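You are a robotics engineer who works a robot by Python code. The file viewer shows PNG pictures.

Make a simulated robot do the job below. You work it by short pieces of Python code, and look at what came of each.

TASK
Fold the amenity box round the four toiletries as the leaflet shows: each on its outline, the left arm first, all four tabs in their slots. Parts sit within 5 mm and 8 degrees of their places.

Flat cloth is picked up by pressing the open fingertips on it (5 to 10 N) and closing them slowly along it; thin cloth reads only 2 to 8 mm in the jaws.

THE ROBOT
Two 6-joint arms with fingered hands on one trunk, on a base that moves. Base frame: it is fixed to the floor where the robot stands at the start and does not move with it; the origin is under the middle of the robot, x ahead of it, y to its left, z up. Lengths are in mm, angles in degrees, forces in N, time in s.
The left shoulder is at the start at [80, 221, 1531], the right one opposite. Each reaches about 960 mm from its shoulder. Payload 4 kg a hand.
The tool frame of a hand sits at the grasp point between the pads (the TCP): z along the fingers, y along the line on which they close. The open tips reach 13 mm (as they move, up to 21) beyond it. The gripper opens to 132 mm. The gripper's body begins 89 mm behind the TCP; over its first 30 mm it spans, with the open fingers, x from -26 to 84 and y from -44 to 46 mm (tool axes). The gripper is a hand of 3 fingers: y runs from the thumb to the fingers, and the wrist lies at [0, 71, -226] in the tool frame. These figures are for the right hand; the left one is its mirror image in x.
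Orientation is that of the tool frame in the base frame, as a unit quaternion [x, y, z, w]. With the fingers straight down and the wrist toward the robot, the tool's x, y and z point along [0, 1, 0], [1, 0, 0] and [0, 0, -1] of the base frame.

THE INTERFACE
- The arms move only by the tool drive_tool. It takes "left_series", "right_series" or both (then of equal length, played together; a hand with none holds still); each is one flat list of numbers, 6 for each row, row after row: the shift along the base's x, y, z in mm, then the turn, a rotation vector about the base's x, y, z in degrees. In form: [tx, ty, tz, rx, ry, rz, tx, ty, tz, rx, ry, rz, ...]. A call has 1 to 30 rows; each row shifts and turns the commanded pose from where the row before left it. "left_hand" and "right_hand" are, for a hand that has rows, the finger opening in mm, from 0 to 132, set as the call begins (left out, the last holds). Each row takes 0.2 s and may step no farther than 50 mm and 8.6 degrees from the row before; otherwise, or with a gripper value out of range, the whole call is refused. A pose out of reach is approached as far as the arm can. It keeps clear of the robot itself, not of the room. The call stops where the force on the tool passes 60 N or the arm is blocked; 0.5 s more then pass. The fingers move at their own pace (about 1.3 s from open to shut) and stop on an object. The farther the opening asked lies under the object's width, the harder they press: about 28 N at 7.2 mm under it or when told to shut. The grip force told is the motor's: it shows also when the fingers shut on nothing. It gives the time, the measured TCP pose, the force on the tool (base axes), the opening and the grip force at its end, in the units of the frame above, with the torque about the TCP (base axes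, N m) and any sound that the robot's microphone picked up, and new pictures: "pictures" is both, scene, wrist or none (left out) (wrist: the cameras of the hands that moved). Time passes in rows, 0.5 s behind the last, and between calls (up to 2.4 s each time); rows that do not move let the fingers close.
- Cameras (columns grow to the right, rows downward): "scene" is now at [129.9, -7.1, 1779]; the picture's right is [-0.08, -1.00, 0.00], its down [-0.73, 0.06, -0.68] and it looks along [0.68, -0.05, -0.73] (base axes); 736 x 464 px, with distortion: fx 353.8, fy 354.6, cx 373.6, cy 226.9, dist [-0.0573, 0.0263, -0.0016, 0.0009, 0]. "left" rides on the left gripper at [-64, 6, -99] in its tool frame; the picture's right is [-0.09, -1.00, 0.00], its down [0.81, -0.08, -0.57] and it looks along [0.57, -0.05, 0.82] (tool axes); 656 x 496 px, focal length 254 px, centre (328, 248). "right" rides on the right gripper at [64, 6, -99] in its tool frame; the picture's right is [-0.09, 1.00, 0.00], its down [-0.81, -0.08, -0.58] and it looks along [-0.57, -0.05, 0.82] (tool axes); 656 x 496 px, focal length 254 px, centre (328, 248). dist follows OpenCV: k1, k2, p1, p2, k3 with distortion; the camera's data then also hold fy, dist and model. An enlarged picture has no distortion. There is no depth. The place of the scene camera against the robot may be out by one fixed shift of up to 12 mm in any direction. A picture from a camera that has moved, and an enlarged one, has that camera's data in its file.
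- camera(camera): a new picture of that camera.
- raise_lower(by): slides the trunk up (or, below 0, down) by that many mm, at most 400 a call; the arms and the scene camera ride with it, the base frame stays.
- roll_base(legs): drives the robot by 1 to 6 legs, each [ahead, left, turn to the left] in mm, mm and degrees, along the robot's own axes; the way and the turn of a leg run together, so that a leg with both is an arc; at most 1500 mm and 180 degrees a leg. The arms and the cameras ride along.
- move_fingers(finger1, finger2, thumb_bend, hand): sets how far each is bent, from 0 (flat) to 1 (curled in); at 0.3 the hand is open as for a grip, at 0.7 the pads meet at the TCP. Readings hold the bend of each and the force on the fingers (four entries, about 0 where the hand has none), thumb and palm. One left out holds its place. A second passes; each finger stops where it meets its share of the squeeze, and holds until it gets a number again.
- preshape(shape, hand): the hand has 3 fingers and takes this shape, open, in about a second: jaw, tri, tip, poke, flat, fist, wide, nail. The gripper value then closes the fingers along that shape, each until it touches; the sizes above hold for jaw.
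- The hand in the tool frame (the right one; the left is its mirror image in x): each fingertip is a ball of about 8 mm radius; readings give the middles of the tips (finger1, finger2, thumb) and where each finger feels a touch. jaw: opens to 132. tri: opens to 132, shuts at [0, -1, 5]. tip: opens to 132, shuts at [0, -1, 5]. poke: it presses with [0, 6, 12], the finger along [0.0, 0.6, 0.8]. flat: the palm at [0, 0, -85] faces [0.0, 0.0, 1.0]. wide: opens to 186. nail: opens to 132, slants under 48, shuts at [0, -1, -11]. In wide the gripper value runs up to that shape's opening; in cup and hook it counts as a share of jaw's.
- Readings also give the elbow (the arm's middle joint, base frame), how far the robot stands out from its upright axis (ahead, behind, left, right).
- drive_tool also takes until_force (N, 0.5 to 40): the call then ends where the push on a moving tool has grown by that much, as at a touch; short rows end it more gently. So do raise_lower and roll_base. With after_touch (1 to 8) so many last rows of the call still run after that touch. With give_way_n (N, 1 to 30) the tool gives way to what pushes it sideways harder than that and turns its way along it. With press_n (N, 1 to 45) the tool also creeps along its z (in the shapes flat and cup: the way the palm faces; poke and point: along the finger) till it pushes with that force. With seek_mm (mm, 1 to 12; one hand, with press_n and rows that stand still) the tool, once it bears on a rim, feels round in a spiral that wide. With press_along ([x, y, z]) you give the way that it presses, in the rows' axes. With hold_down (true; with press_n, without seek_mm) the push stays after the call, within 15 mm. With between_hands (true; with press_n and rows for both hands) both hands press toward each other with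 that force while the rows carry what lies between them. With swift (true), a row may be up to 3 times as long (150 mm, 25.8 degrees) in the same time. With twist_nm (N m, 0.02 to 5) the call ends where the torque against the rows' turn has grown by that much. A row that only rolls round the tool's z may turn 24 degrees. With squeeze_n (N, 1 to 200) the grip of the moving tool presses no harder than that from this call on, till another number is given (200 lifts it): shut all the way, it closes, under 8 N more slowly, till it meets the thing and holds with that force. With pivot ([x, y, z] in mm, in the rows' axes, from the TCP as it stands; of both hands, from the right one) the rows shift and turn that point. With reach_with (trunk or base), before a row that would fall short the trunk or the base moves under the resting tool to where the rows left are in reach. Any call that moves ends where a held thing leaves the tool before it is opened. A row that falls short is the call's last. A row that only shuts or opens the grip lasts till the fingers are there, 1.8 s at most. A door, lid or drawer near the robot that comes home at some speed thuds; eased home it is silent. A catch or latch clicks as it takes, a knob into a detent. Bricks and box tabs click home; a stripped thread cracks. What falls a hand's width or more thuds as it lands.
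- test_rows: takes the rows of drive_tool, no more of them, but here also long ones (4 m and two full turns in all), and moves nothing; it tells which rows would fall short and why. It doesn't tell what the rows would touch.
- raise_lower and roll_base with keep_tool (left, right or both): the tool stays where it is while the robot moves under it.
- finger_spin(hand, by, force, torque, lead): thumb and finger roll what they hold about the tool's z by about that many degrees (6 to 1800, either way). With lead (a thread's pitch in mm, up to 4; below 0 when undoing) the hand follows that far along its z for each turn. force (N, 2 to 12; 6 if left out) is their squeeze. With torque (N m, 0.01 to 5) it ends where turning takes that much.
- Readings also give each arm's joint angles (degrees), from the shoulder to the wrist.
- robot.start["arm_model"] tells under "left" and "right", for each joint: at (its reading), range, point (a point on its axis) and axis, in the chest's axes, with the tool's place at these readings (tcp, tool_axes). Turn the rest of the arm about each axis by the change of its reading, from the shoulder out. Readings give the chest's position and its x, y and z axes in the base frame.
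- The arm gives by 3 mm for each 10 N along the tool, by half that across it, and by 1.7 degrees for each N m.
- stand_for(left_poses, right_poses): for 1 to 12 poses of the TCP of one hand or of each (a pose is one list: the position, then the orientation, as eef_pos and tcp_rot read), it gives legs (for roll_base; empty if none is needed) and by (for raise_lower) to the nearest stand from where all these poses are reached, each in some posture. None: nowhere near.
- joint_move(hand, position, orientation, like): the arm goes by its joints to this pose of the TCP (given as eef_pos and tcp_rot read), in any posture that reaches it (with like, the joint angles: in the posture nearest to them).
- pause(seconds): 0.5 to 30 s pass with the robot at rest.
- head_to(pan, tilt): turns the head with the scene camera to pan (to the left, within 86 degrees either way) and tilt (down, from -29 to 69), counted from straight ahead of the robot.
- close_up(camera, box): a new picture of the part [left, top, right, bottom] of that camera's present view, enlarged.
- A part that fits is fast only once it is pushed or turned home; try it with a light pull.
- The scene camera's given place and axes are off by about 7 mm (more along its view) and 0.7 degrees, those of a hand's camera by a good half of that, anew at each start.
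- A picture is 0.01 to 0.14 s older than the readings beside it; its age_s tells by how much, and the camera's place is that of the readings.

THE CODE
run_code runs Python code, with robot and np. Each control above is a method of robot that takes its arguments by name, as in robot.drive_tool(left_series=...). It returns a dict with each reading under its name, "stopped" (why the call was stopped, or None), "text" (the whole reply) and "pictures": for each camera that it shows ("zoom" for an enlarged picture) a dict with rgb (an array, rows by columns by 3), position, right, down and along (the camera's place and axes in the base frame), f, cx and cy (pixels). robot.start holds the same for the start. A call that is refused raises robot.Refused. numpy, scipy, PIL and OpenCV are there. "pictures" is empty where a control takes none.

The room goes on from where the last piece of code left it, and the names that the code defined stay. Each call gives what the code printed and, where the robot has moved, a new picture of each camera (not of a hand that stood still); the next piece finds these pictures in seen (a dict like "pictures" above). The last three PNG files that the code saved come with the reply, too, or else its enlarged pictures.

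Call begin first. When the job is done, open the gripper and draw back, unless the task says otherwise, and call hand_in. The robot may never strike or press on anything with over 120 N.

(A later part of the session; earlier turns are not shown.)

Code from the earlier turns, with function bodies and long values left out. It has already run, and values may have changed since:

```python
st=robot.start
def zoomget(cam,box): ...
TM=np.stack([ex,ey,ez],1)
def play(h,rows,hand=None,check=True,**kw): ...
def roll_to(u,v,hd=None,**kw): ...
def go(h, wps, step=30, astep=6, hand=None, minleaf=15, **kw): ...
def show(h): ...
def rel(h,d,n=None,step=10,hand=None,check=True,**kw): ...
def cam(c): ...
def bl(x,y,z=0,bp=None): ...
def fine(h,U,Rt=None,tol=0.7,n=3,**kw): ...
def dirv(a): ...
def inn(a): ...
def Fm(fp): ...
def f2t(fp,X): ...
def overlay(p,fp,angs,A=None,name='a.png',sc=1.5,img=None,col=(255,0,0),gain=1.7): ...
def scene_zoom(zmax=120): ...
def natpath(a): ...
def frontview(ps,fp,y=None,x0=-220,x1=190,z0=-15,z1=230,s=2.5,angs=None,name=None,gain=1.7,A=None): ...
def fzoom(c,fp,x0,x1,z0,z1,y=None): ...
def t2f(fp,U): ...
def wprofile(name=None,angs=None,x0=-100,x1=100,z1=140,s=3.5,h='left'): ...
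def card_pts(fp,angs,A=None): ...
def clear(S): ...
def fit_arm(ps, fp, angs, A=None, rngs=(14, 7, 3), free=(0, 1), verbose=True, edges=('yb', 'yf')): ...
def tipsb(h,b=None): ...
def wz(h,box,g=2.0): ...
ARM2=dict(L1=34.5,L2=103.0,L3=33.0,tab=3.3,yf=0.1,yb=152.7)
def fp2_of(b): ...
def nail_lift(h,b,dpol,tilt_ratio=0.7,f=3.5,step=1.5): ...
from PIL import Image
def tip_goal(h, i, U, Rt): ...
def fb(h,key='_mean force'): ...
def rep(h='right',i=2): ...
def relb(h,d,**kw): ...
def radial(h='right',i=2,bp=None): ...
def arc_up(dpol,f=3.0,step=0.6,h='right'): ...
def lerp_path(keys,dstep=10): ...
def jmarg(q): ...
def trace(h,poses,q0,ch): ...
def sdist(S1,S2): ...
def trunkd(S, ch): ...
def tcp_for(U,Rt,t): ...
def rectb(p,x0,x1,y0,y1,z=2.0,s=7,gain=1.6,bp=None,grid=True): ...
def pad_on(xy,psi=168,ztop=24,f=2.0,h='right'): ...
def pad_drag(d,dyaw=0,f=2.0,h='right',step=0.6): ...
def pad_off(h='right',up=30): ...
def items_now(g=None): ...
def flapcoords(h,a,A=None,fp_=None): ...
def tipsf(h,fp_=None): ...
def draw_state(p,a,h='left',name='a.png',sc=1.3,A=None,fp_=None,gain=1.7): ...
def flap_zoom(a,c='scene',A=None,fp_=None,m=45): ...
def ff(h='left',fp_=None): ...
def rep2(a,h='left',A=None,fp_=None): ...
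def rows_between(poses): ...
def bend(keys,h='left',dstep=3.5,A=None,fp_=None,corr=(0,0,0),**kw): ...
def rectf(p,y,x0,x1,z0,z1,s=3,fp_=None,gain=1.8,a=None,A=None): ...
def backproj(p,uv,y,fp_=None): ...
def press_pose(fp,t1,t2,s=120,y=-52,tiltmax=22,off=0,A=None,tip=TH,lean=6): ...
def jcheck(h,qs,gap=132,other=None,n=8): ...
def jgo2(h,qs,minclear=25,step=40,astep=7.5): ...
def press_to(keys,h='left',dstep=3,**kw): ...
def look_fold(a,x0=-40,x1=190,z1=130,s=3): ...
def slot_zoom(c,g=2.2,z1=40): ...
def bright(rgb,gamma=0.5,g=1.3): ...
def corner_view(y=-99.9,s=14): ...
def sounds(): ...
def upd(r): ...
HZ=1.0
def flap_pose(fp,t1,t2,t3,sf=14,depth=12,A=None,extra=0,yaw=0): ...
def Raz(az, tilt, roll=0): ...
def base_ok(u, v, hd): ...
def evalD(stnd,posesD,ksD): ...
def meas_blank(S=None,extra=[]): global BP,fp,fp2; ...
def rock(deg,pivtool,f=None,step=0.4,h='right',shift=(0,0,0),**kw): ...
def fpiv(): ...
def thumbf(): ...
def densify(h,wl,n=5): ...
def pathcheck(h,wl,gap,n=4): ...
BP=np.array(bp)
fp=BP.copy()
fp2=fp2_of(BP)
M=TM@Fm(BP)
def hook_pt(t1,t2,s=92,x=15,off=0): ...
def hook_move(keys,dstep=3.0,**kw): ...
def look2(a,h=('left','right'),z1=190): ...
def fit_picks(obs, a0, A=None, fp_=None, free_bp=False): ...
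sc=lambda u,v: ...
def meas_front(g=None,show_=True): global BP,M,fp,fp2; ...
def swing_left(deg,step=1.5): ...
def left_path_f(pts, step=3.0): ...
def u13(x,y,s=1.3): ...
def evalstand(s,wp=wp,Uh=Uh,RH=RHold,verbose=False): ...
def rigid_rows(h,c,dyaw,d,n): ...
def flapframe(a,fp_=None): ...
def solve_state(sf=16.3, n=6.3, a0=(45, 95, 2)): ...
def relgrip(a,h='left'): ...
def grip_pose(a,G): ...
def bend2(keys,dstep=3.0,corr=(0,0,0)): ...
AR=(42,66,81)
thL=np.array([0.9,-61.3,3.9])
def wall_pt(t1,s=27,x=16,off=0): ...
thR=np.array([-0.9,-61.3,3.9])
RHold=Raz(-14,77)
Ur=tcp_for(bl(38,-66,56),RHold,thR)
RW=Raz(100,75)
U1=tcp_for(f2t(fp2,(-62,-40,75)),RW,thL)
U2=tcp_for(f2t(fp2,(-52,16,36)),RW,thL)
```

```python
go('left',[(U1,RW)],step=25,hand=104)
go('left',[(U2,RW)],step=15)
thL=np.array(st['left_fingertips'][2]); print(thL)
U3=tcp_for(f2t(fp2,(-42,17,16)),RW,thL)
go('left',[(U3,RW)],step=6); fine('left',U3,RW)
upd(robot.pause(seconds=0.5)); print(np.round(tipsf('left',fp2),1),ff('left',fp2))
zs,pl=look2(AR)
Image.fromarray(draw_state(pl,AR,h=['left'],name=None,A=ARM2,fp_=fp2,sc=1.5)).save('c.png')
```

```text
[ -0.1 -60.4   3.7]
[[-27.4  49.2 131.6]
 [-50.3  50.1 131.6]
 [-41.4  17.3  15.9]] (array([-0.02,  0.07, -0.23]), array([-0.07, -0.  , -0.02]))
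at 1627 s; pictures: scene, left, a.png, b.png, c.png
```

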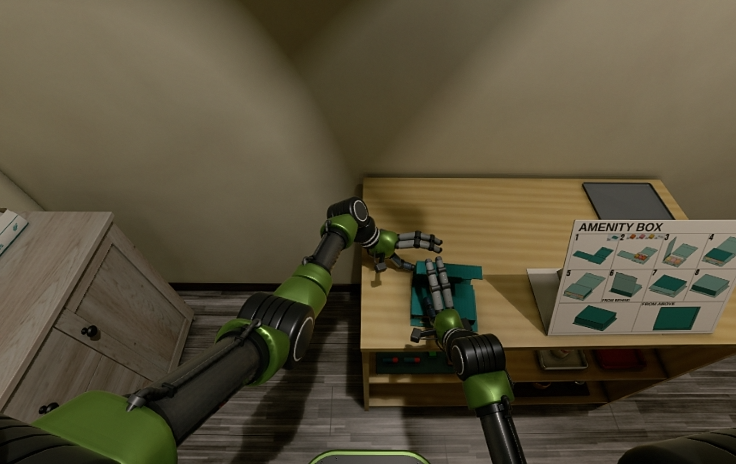

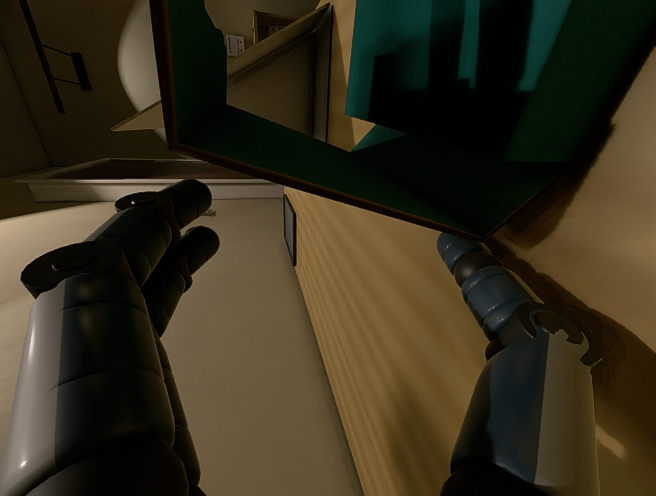

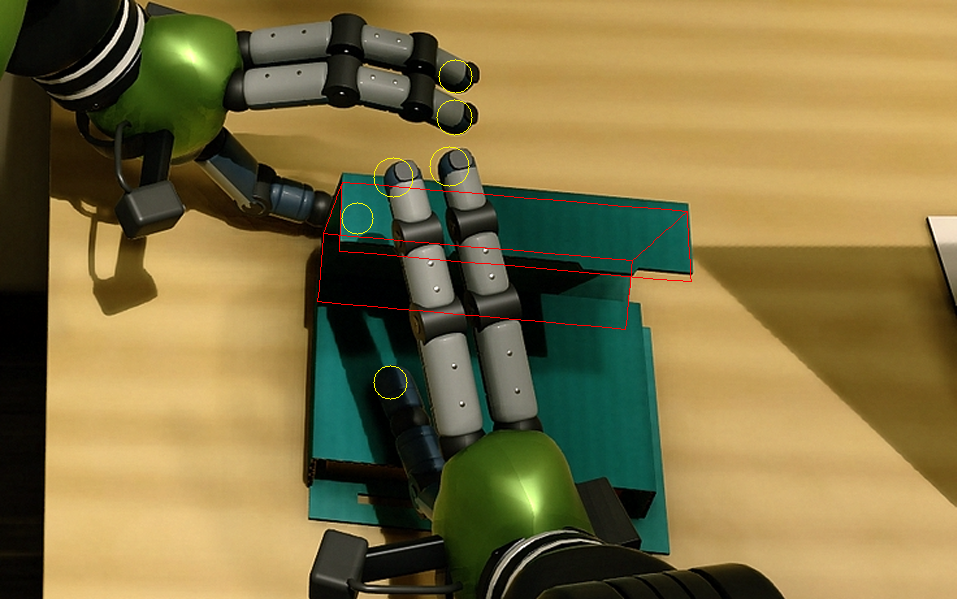

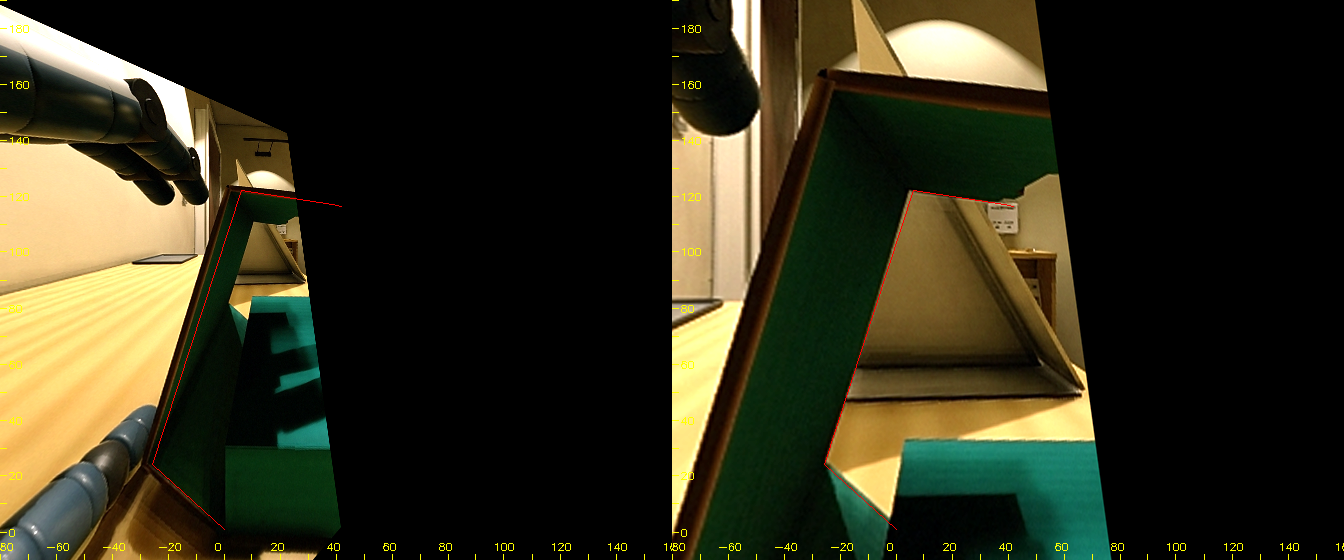

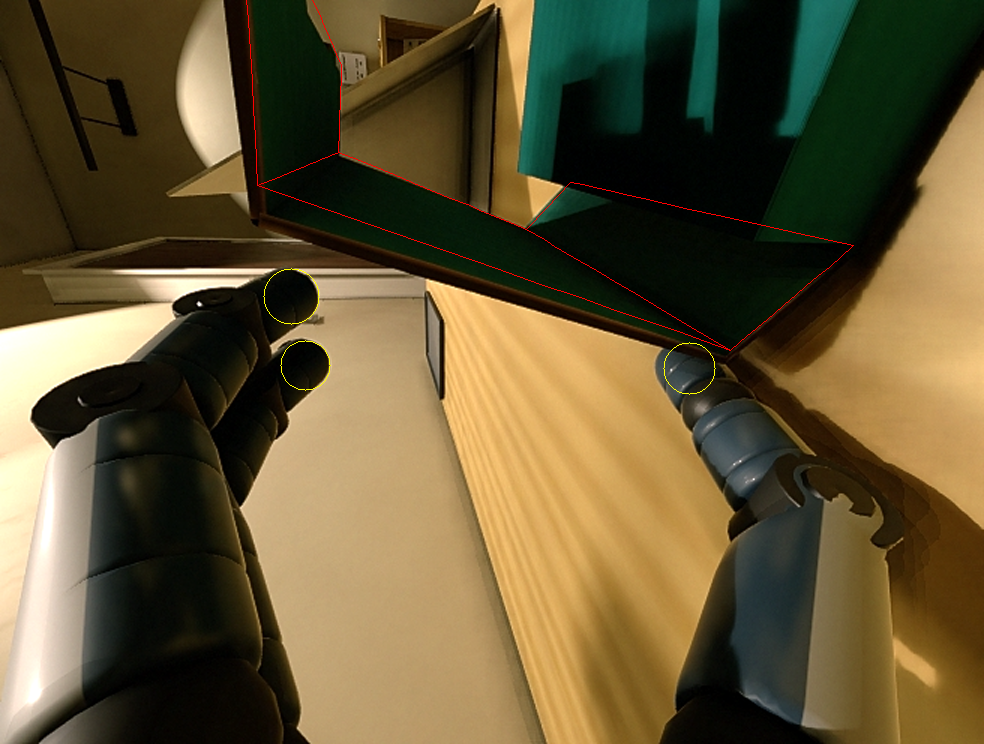

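```python
M2=Fm(fp2)
def relf(h,d,**kw): return rel(h,Fm(fp2)@np.array(d,float),**kw)
relf('left',(0,2,-4),step=1.0,until_force=2,check=False)
upd(robot.pause(seconds=0.5)); print(np.round(tipsf('left',fp2)[2],1),np.round(ff('left',fp2)[0],1),st['left_finger forces'])
relf('left',(17,0,0),step=1.0,until_force=1.5,check=False)
upd(robot.pause(seconds=0.5)); print(np.round(tipsf('left',fp2)[2],1),np.round(ff('left',fp2)[0],1),st['left_finger forces'],st['left_touch'])
pl=cam('left'); Image.fromarray(draw_state(pl,AR,h=['left'],name=None,A=ARM2,fp_=fp2,sc=1.5,gain=2.3)).save('c.png')
```

```text
[-42.5  18.4  12.4] [-0.3  0.2  0. ] [0.0, 0.0, 0.0, 0.0, 0.1, 0.1]
STOP stopped in row 11 (left hand): the force on the tool changed by as much as was asked; the commanded pose now lies on the row's line, as far along as the tool got
[-32.4  19.8   9.9] [-0.9 -0.9 -0.7] [0.0, 0.0, 0.0, 0.0, 1.2, 0.1] [None, None, [-5.4, -54.6, -17.2]]
at 1632 s; pictures: scene, left, c.png
```

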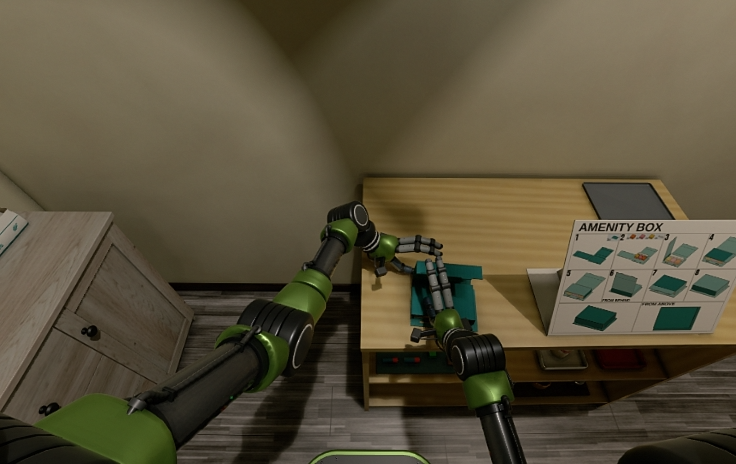

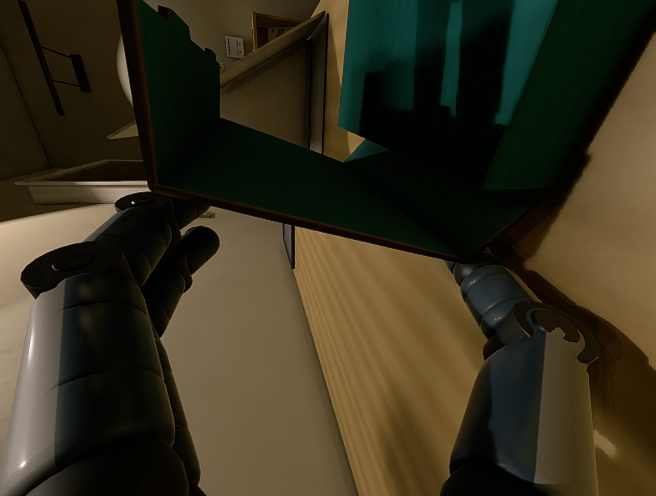

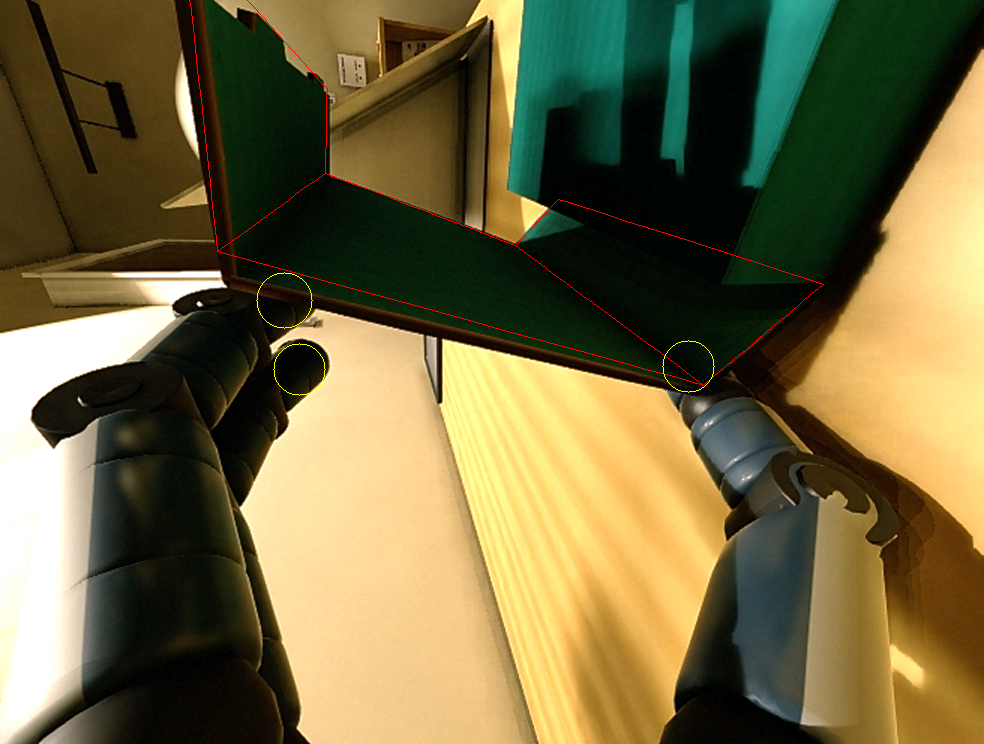

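```python
def shaft(t): return np.array([0,0,HZ])+(35.3-9*np.radians(t-42))*dirv(t)-12.2*inn(t)
def wall_push(t0,t1,d=2.0,corr=(0,0,0)):
    ts=np.linspace(t0,t1,int(np.ceil(abs(t1-t0)/d))+1); Mf=TM@Fm(fp2); n=len(ts)-1
    rows=[np.r_[Mf@(shaft(b)-shaft(a)+np.array(corr)/n),0,0,0] for a,b in zip(ts[:-1],ts[1:])]
    play('left',rows,check=False); upd(robot.pause(seconds=0.6))
    print(t1,'tip',np.round(tipsf('left',fp2)[2],1),'F',np.round(ff('left',fp2)[0],1),st['left_finger forces'],st['left_touch'],'| R',np.round(tipsb('right')[2],1),np.round(fb('right'),1))
wall_push(42,53); wall_push(53,65)
z=meas_front(show_=False); print(BP)
zs,pl=look2((62,66,81))
```

```text
53 tip [-30.5  17.4  14.9] F [-2.8  0.3 -3.9] [0.0, 0.0, 0.1, 0.0, 4.5, 0.1] [None, None, [-6.0, -55.9, -17.6]] | R [ 32.1 -61.6  42.2] [ 0.  -3.1 12.6]
65 tip [-25.8  17.6  19.5] F [-3.9 -0.1 -4.9] [0.1, 0.0, 0.1, 0.0, 6.1, 0.1] [None, None, [-7.9, -56.8, -17.3]] | R [ 31.7 -60.9  42.9] [ 0.2 -4.7 13.9]
blank [130.1, 160.96, -5.23] n 34 med 0.05
[130.1  160.96  -5.23]
at 1636 s; pictures: scene, left, a.png, b.png
```

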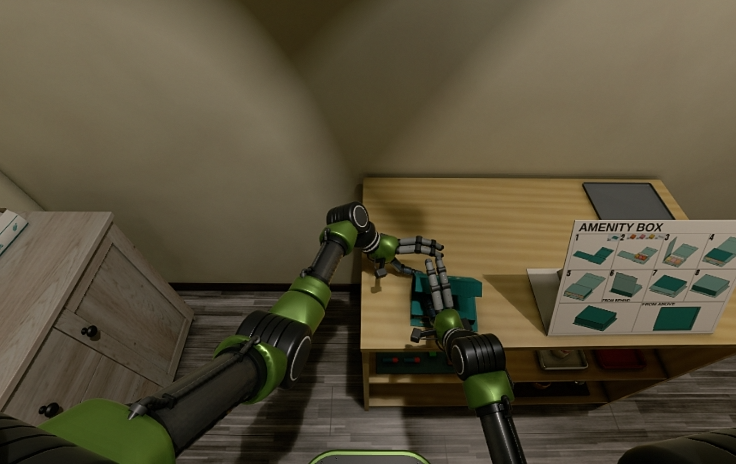

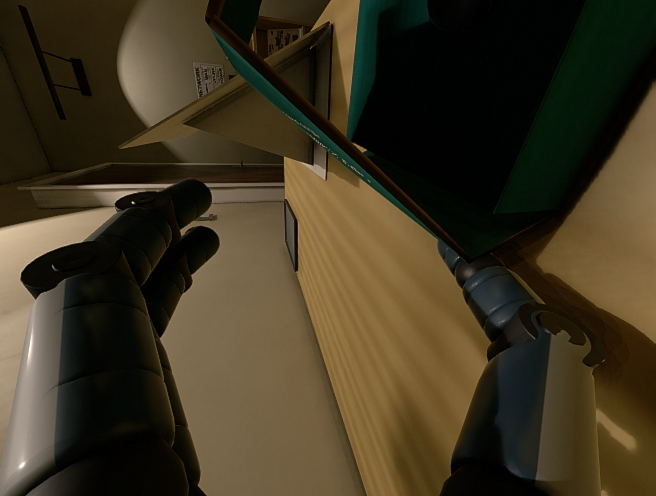

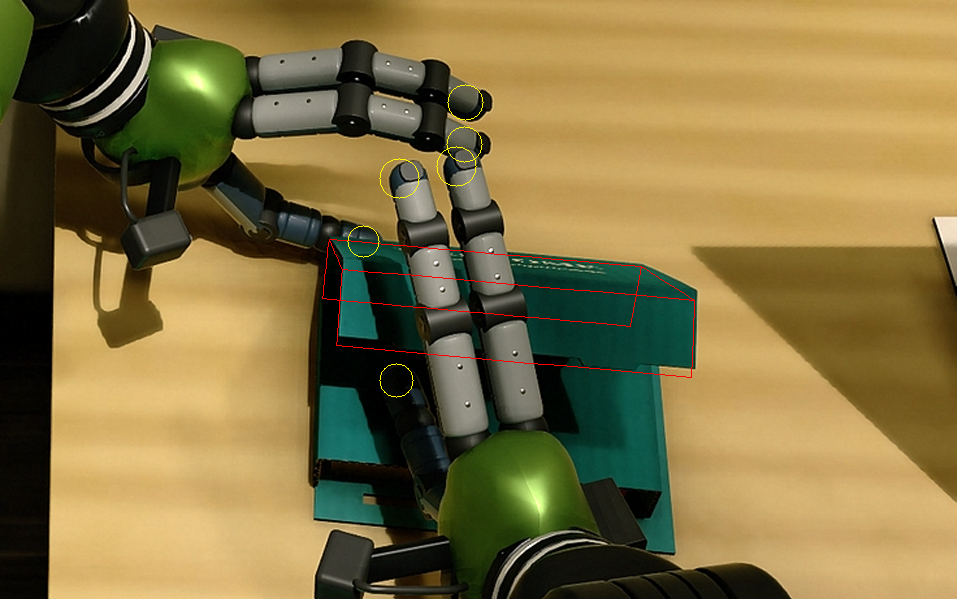

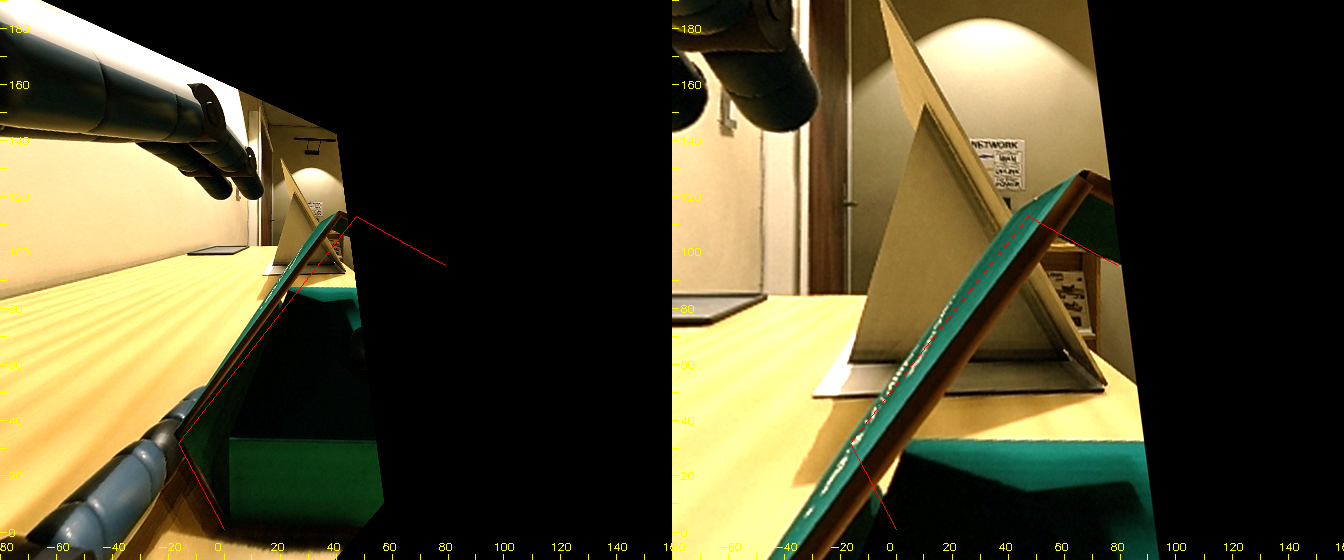

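```python
wall_push(65,75,corr=(0.5,0,-1.5)); wall_push(75,85,corr=(0,0,-1))
z=meas_front(show_=False); print(BP)
zs,pl=look2((79,66,81))
pr_=cam('right'); Image.fromarray(draw_state(pr_,(79,66,81),h=['right'],name=None,A=ARM2,fp_=fp2,sc=1.5,gain=2.3)).save('c.png')
```

```text
75 tip [-17.4  19.3  21.3] F [-5.6 -0.7 -2.1] [0.1, 0.0, 0.1, 0.0, 6.2, 0.1] [None, None, [-6.5, -58.1, -16.8]] | R [ 31.3 -63.2  42.8] [-0.1 -4.5 13.7]
85 tip [-13.8  19.3  21.5] F [-7.8  0.4 -1.2] [0.1, 0.0, 0.0, 0.1, 7.1, 0.1] [None, None, [-7.9, -59.2, -15.9]] | R [ 31.3 -63.2  42.8] [ 0.3 -4.4 13.5]
blank [130.34, 160.63, -5.37] n 23 med 0.06
[130.34 160.63  -5.37]
at 1640 s; pictures: scene, left, a.png, b.png, c.png
```

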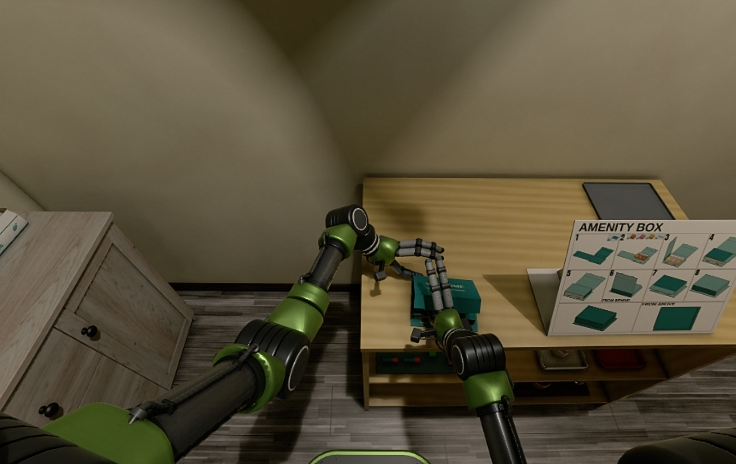

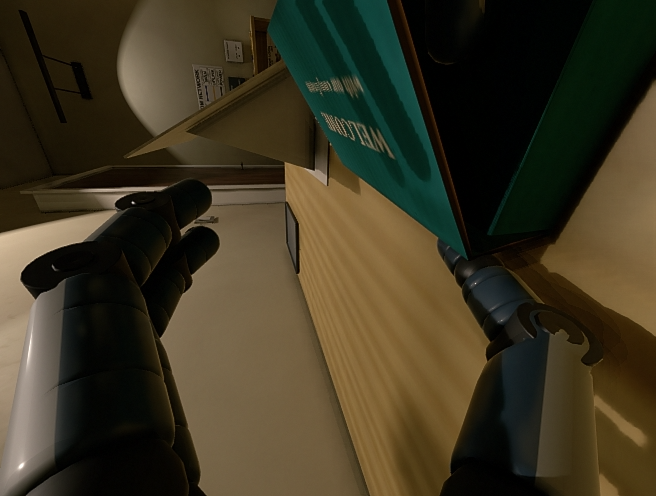

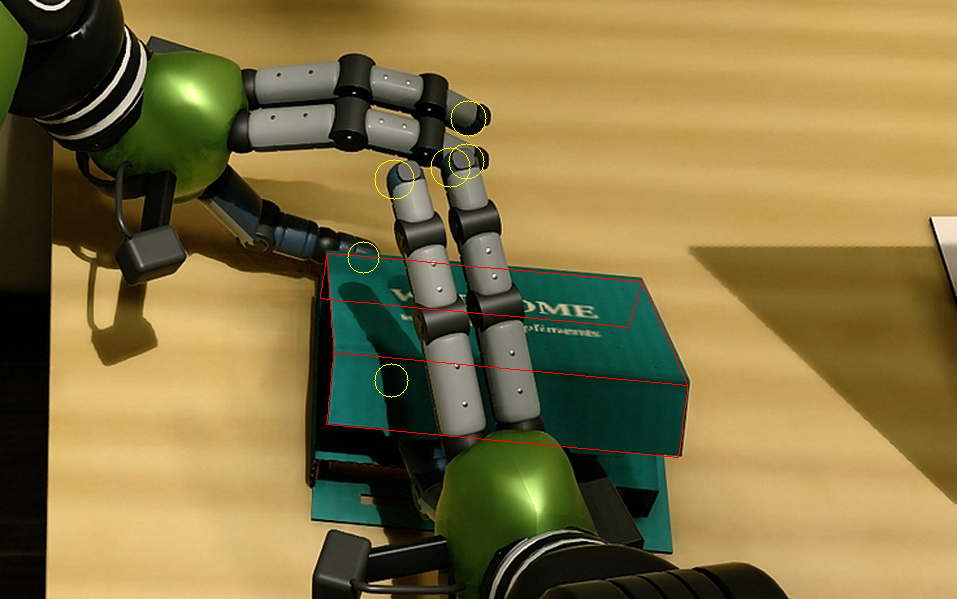

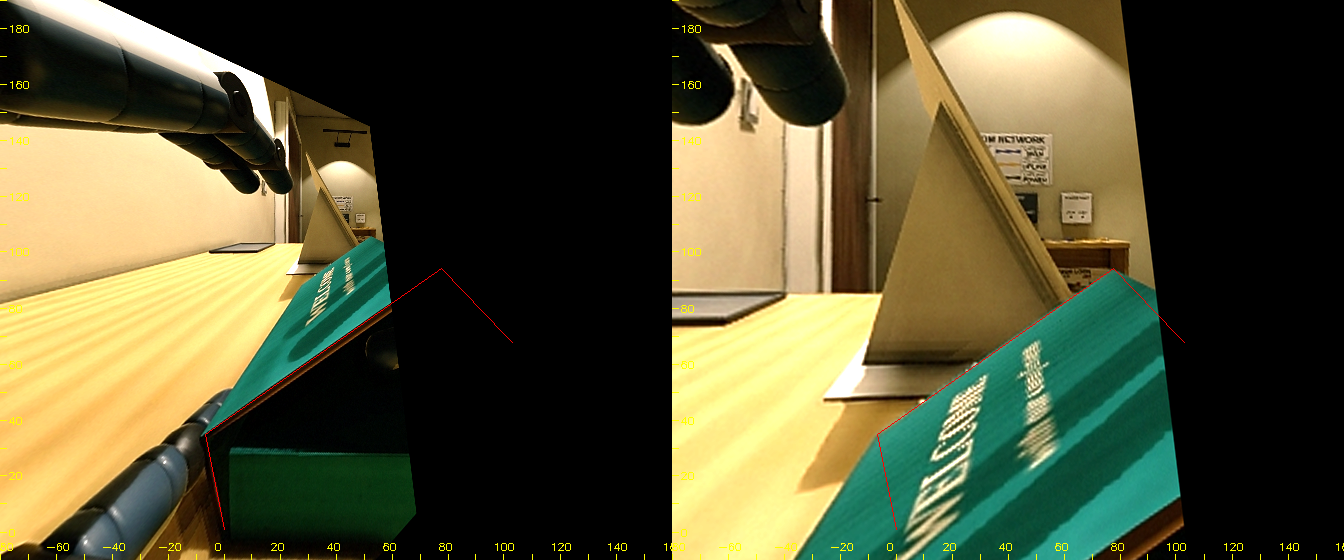

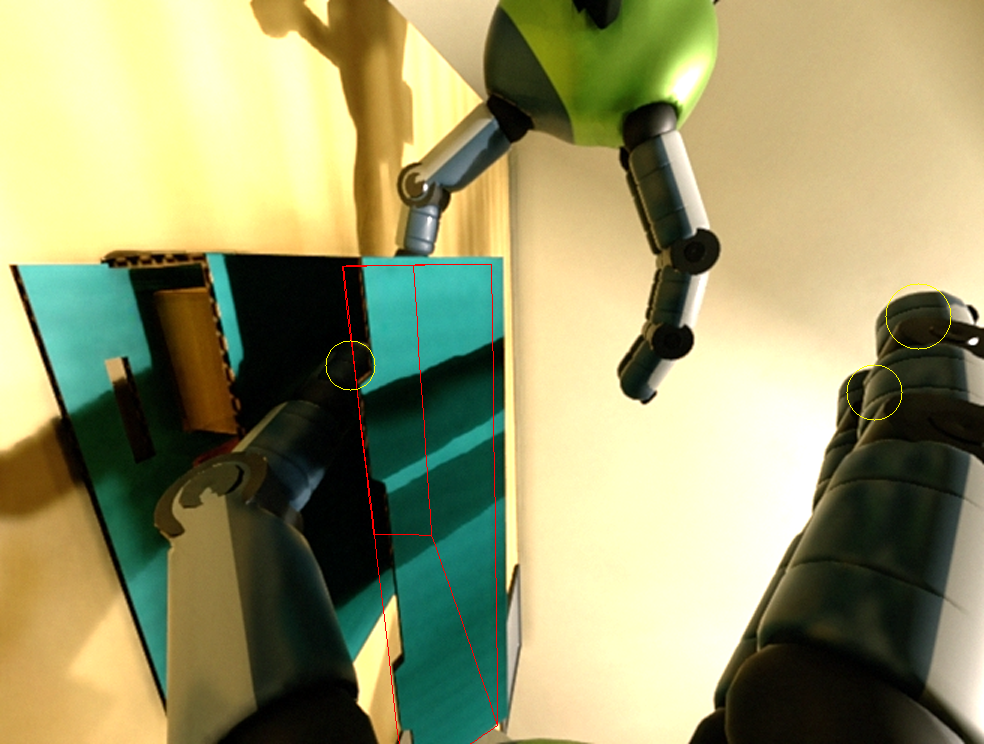

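```python
def wstep(d):
    relf('left',d,step=1.0,check=False); upd(robot.pause(seconds=0.6))
    F=ff('left',fp2)[0]
    print('tip',np.round(tipsf('left',fp2)[2],1),'F',np.round(F,1),st['left_finger forces'][4],'| R',np.round(tipsb('right')[2],1),np.round(fb('right'),1),st['right_touch'][2])
    return np.linalg.norm(F)
for i in range(3):
    if wstep((2,0,0.6))>12.5: break
z=meas_front(show_=False); print(BP)
zs,pl=look2((88,62,81))
pr_=cam('right'); Image.fromarray(draw_state(pr_,(88,62,81),h=['right'],name=None,A=ARM2,fp_=fp2,sc=1.5,gain=1.8)).save('c.png')
```

```text
tip [-12.3  17.4  22.8] F [-7.4 -1.  -1. ] 7.5 | R [ 31.1 -62.9  42.8] [ 0.3 -5.  13.6] [0.0, -59.0, 6.5]
tip [-11.3  17.2  23.9] F [-7.5 -0.2 -2.6] 7.7 | R [ 31.2 -63.2  42.8] [ 0.2 -5.5 13.8] [0.0, -59.6, 6.2]
tip [-9.  17.6 22.9] F [-8.3 -1.  -2.3] 8.7 | R [ 31.2 -63.2  42.8] [ 0.3 -5.5 13.9] [-0.3, -59.0, 7.1]
blank [140.69, 160.62, -10.98] n 31 med 0.79
[140.69 160.62 -10.98]
at 1645 s; pictures: scene, left, a.png, b.png, c.png
```

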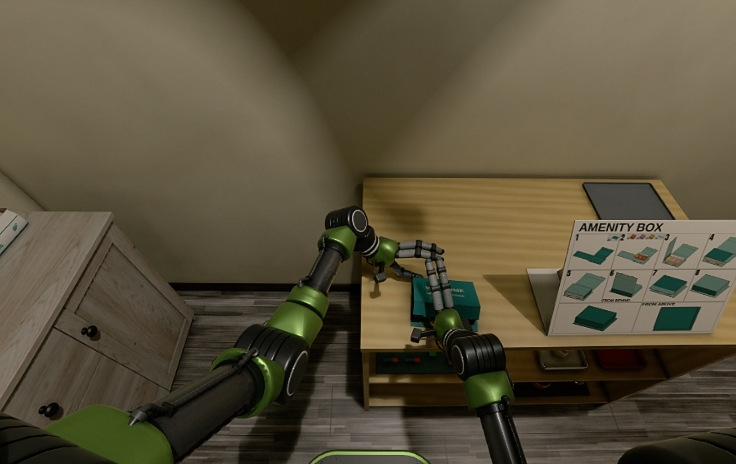

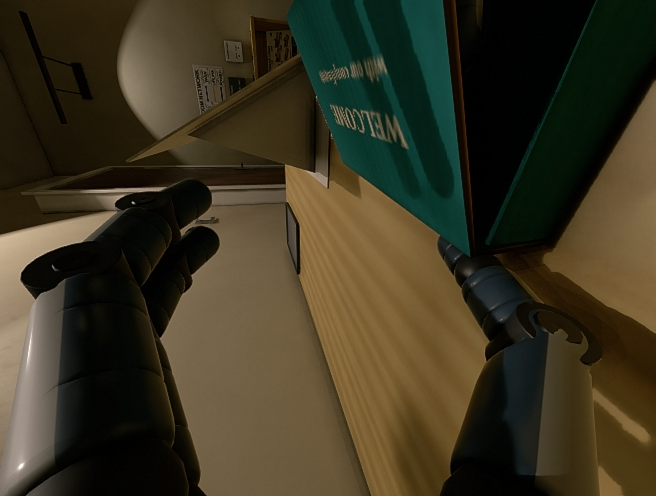

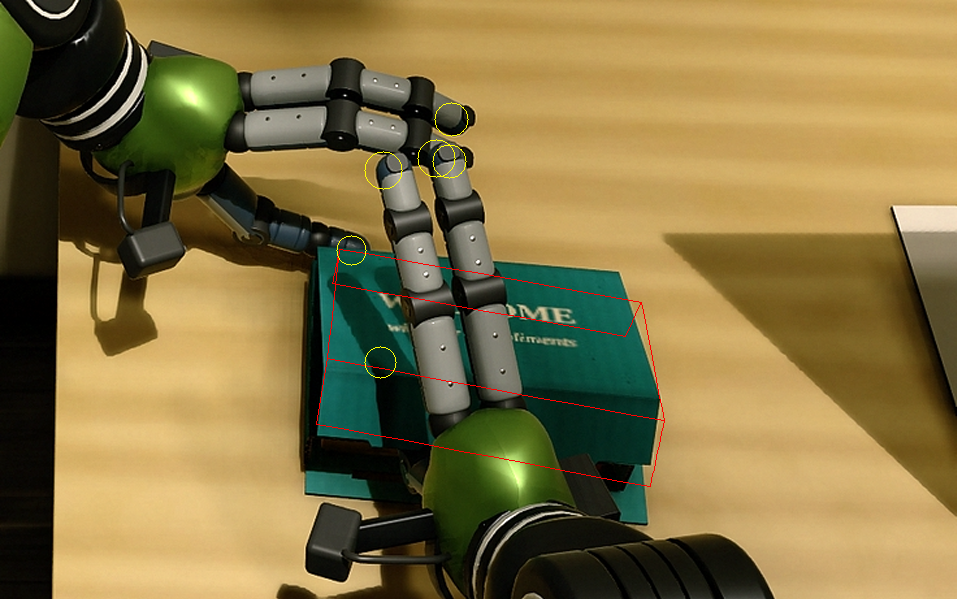

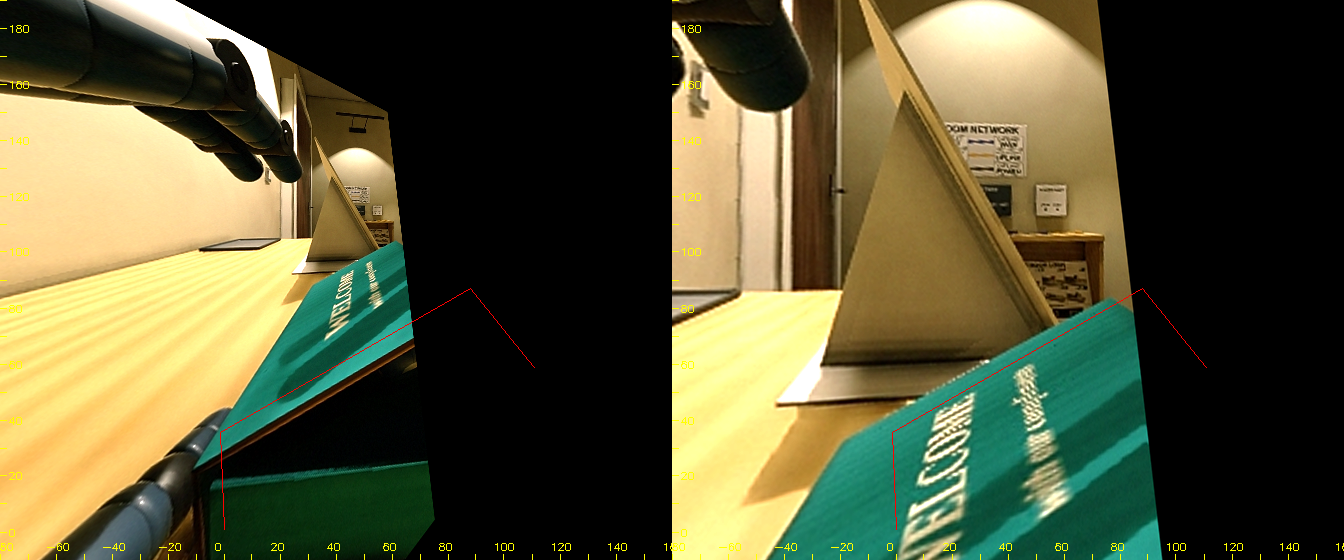

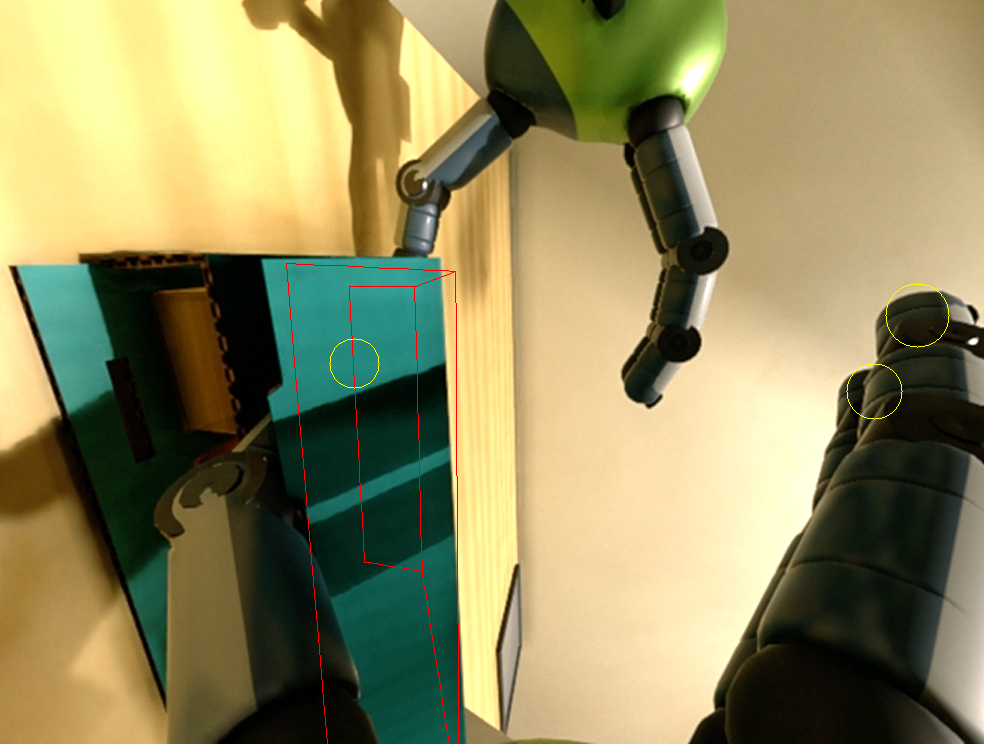

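```python
def setBP(bp):
    global BP,fp,fp2,M
    BP=np.array(bp,float); fp=BP.copy(); fp2=fp2_of(BP); M=TM@Fm(BP)
setBP((130.3,160.6,-5.35))
for i in range(3):
    if wstep((1.6,0,0.2))>11.5: break
zs,pl=look2((94,58,84))
z=zoomget('left',[420,170,560,290])['rgb']; Image.fromarray(bright(z,0.45,2.5)).save('c.png')
```

```text
tip [-7.7 15.9 23.4] F [-9.7 -1.1 -1.8] 10.0 | R [ 31.2 -63.4  42.7] [ 0.6 -5.6 13.9] [-0.9, -59.4, 7.8]
tip [-7.  16.9 24.2] F [-10.3  -0.1  -2.1] 10.1 | R [ 31.8 -63.9  42.6] [ 0.2 -6.6 13.9] [-0.4, -57.9, 7.1]
tip [-5.4 16.4 24.1] F [-11.4  -1.7  -2.2] 11.0 | R [ 31.8 -64.   42.6] [ 0.5 -6.6 14.4] [-0.9, -57.9, 6.8]
at 1649 s; pictures: scene, left, a.png, b.png, c.png
```

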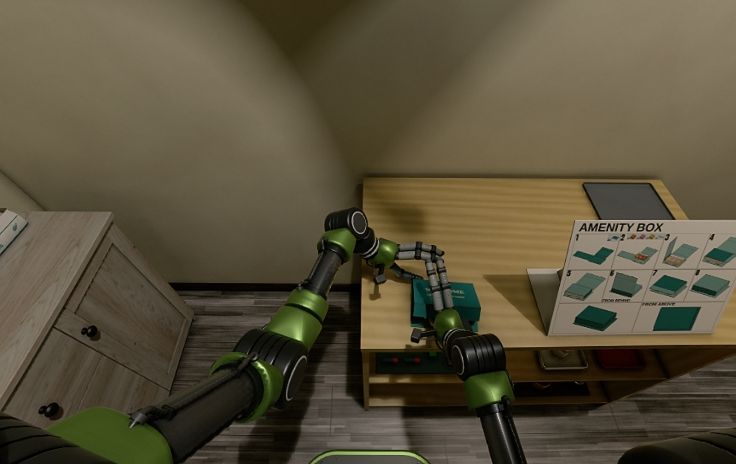

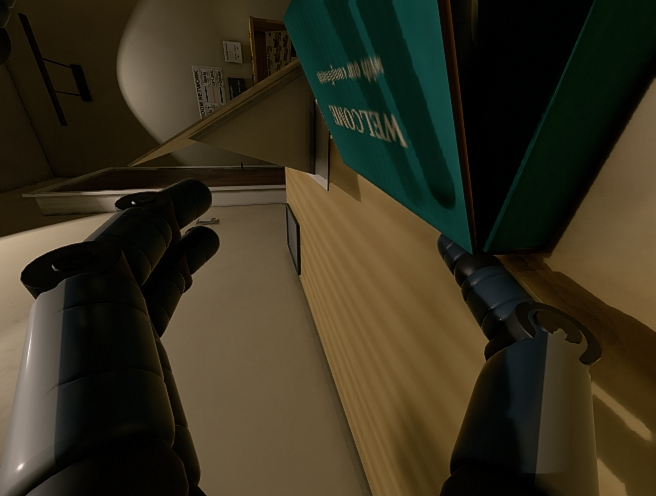

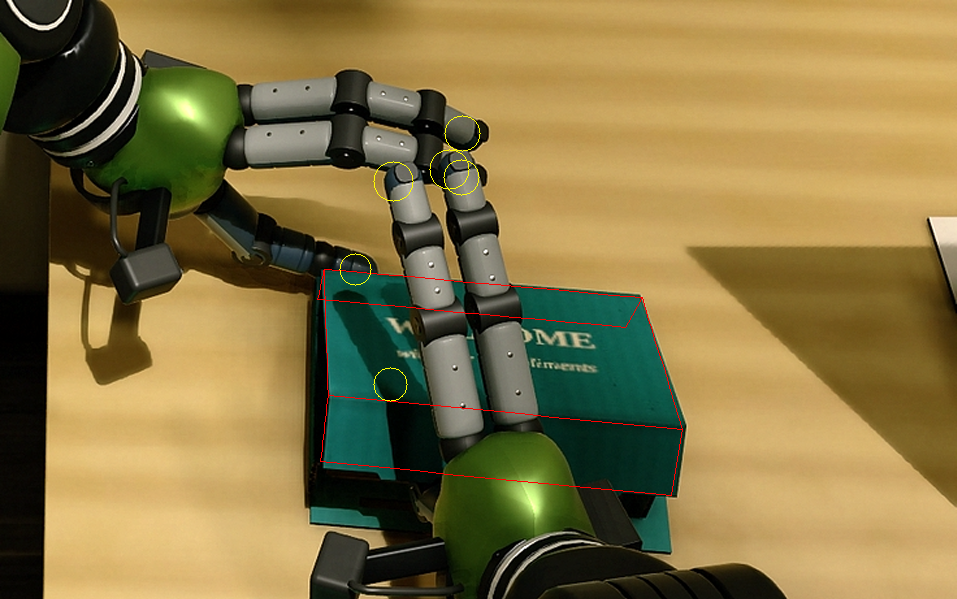

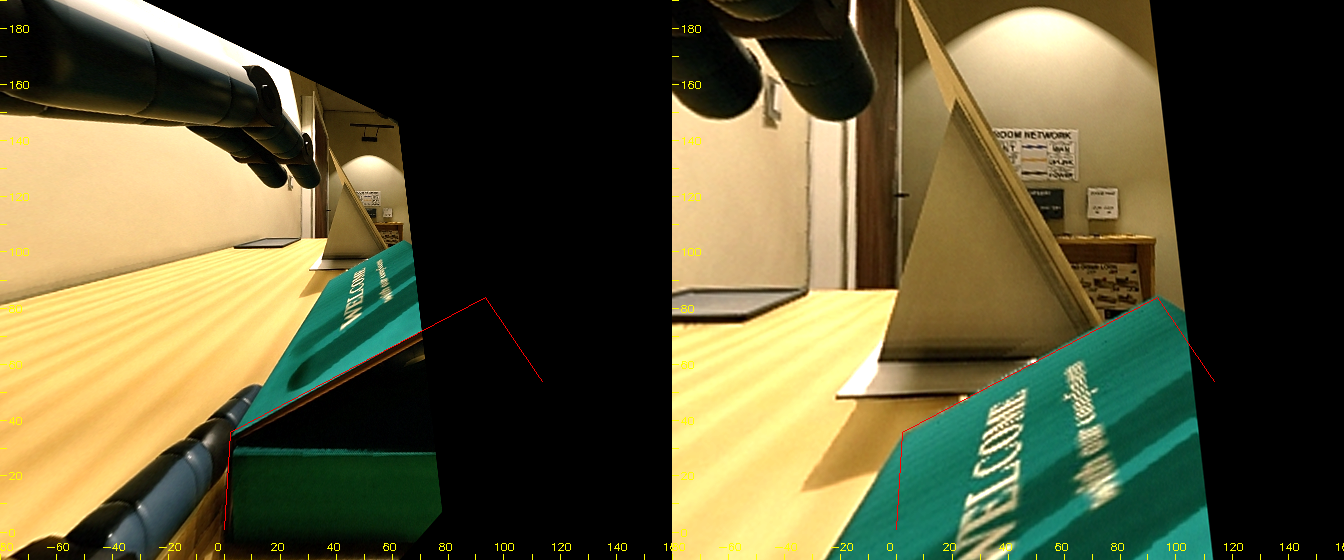

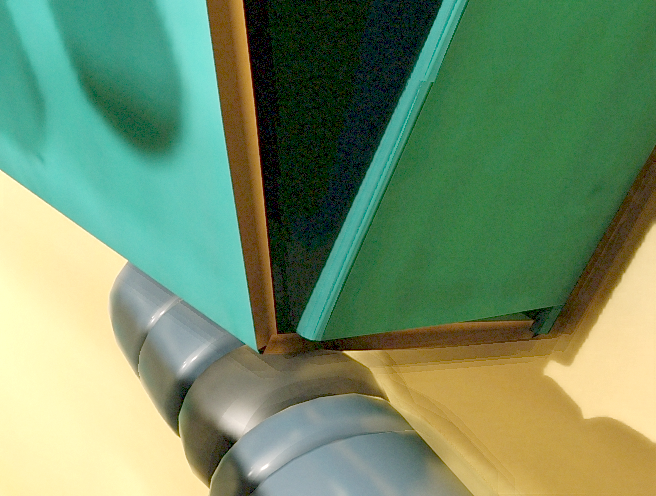

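```python
for i in range(5):
    wstep((-4,0,-0.5))
zs,pl=look2((76,64,82))
pr_=cam('right'); Image.fromarray(draw_state(pr_,(76,64,82),h=['right'],name=None,A=ARM2,fp_=fp2,sc=1.5,gain=1.8)).save('c.png')
```

```text
tip [-6.7 18.9 25.3] F [-3.5 -1.8 -0.9] 3.4 | R [ 31.8 -64.   42.6] [ 0.2 -5.9 13.9] [0.4, -58.1, 7.1]
tip [-8.4 18.7 22.9] F [-0.7 -0.1  0.7] 0.9 | R [ 31.8 -63.8  42.7] [ 0.1 -4.7 12.8] [0.2, -59.5, 7.1]
tip [-12.1  19.6  24. ] F [ 0.2  0.  -0.2] 0.0 | R [ 31.7 -63.6  42.7] [ 0.2 -4.1 12.2] [-0.6, -59.0, 6.8]
tip [-17.3  19.4  23.6] F [-0.1  0.  -0.3] 0.0 | R [ 31.8 -63.3  42.7] [ 0.3 -3.4 11.8] [-0.4, -59.2, 6.8]
tip [-21.8  19.4  22.3] F [0.3 0.3 0.3] 0.0 | R [ 31.8 -63.2  42.8] [-0.4 -3.1 11.6] [0.2, -59.3, 7.4]
at 1659 s; pictures: scene, left, a.png, b.png, c.png
```

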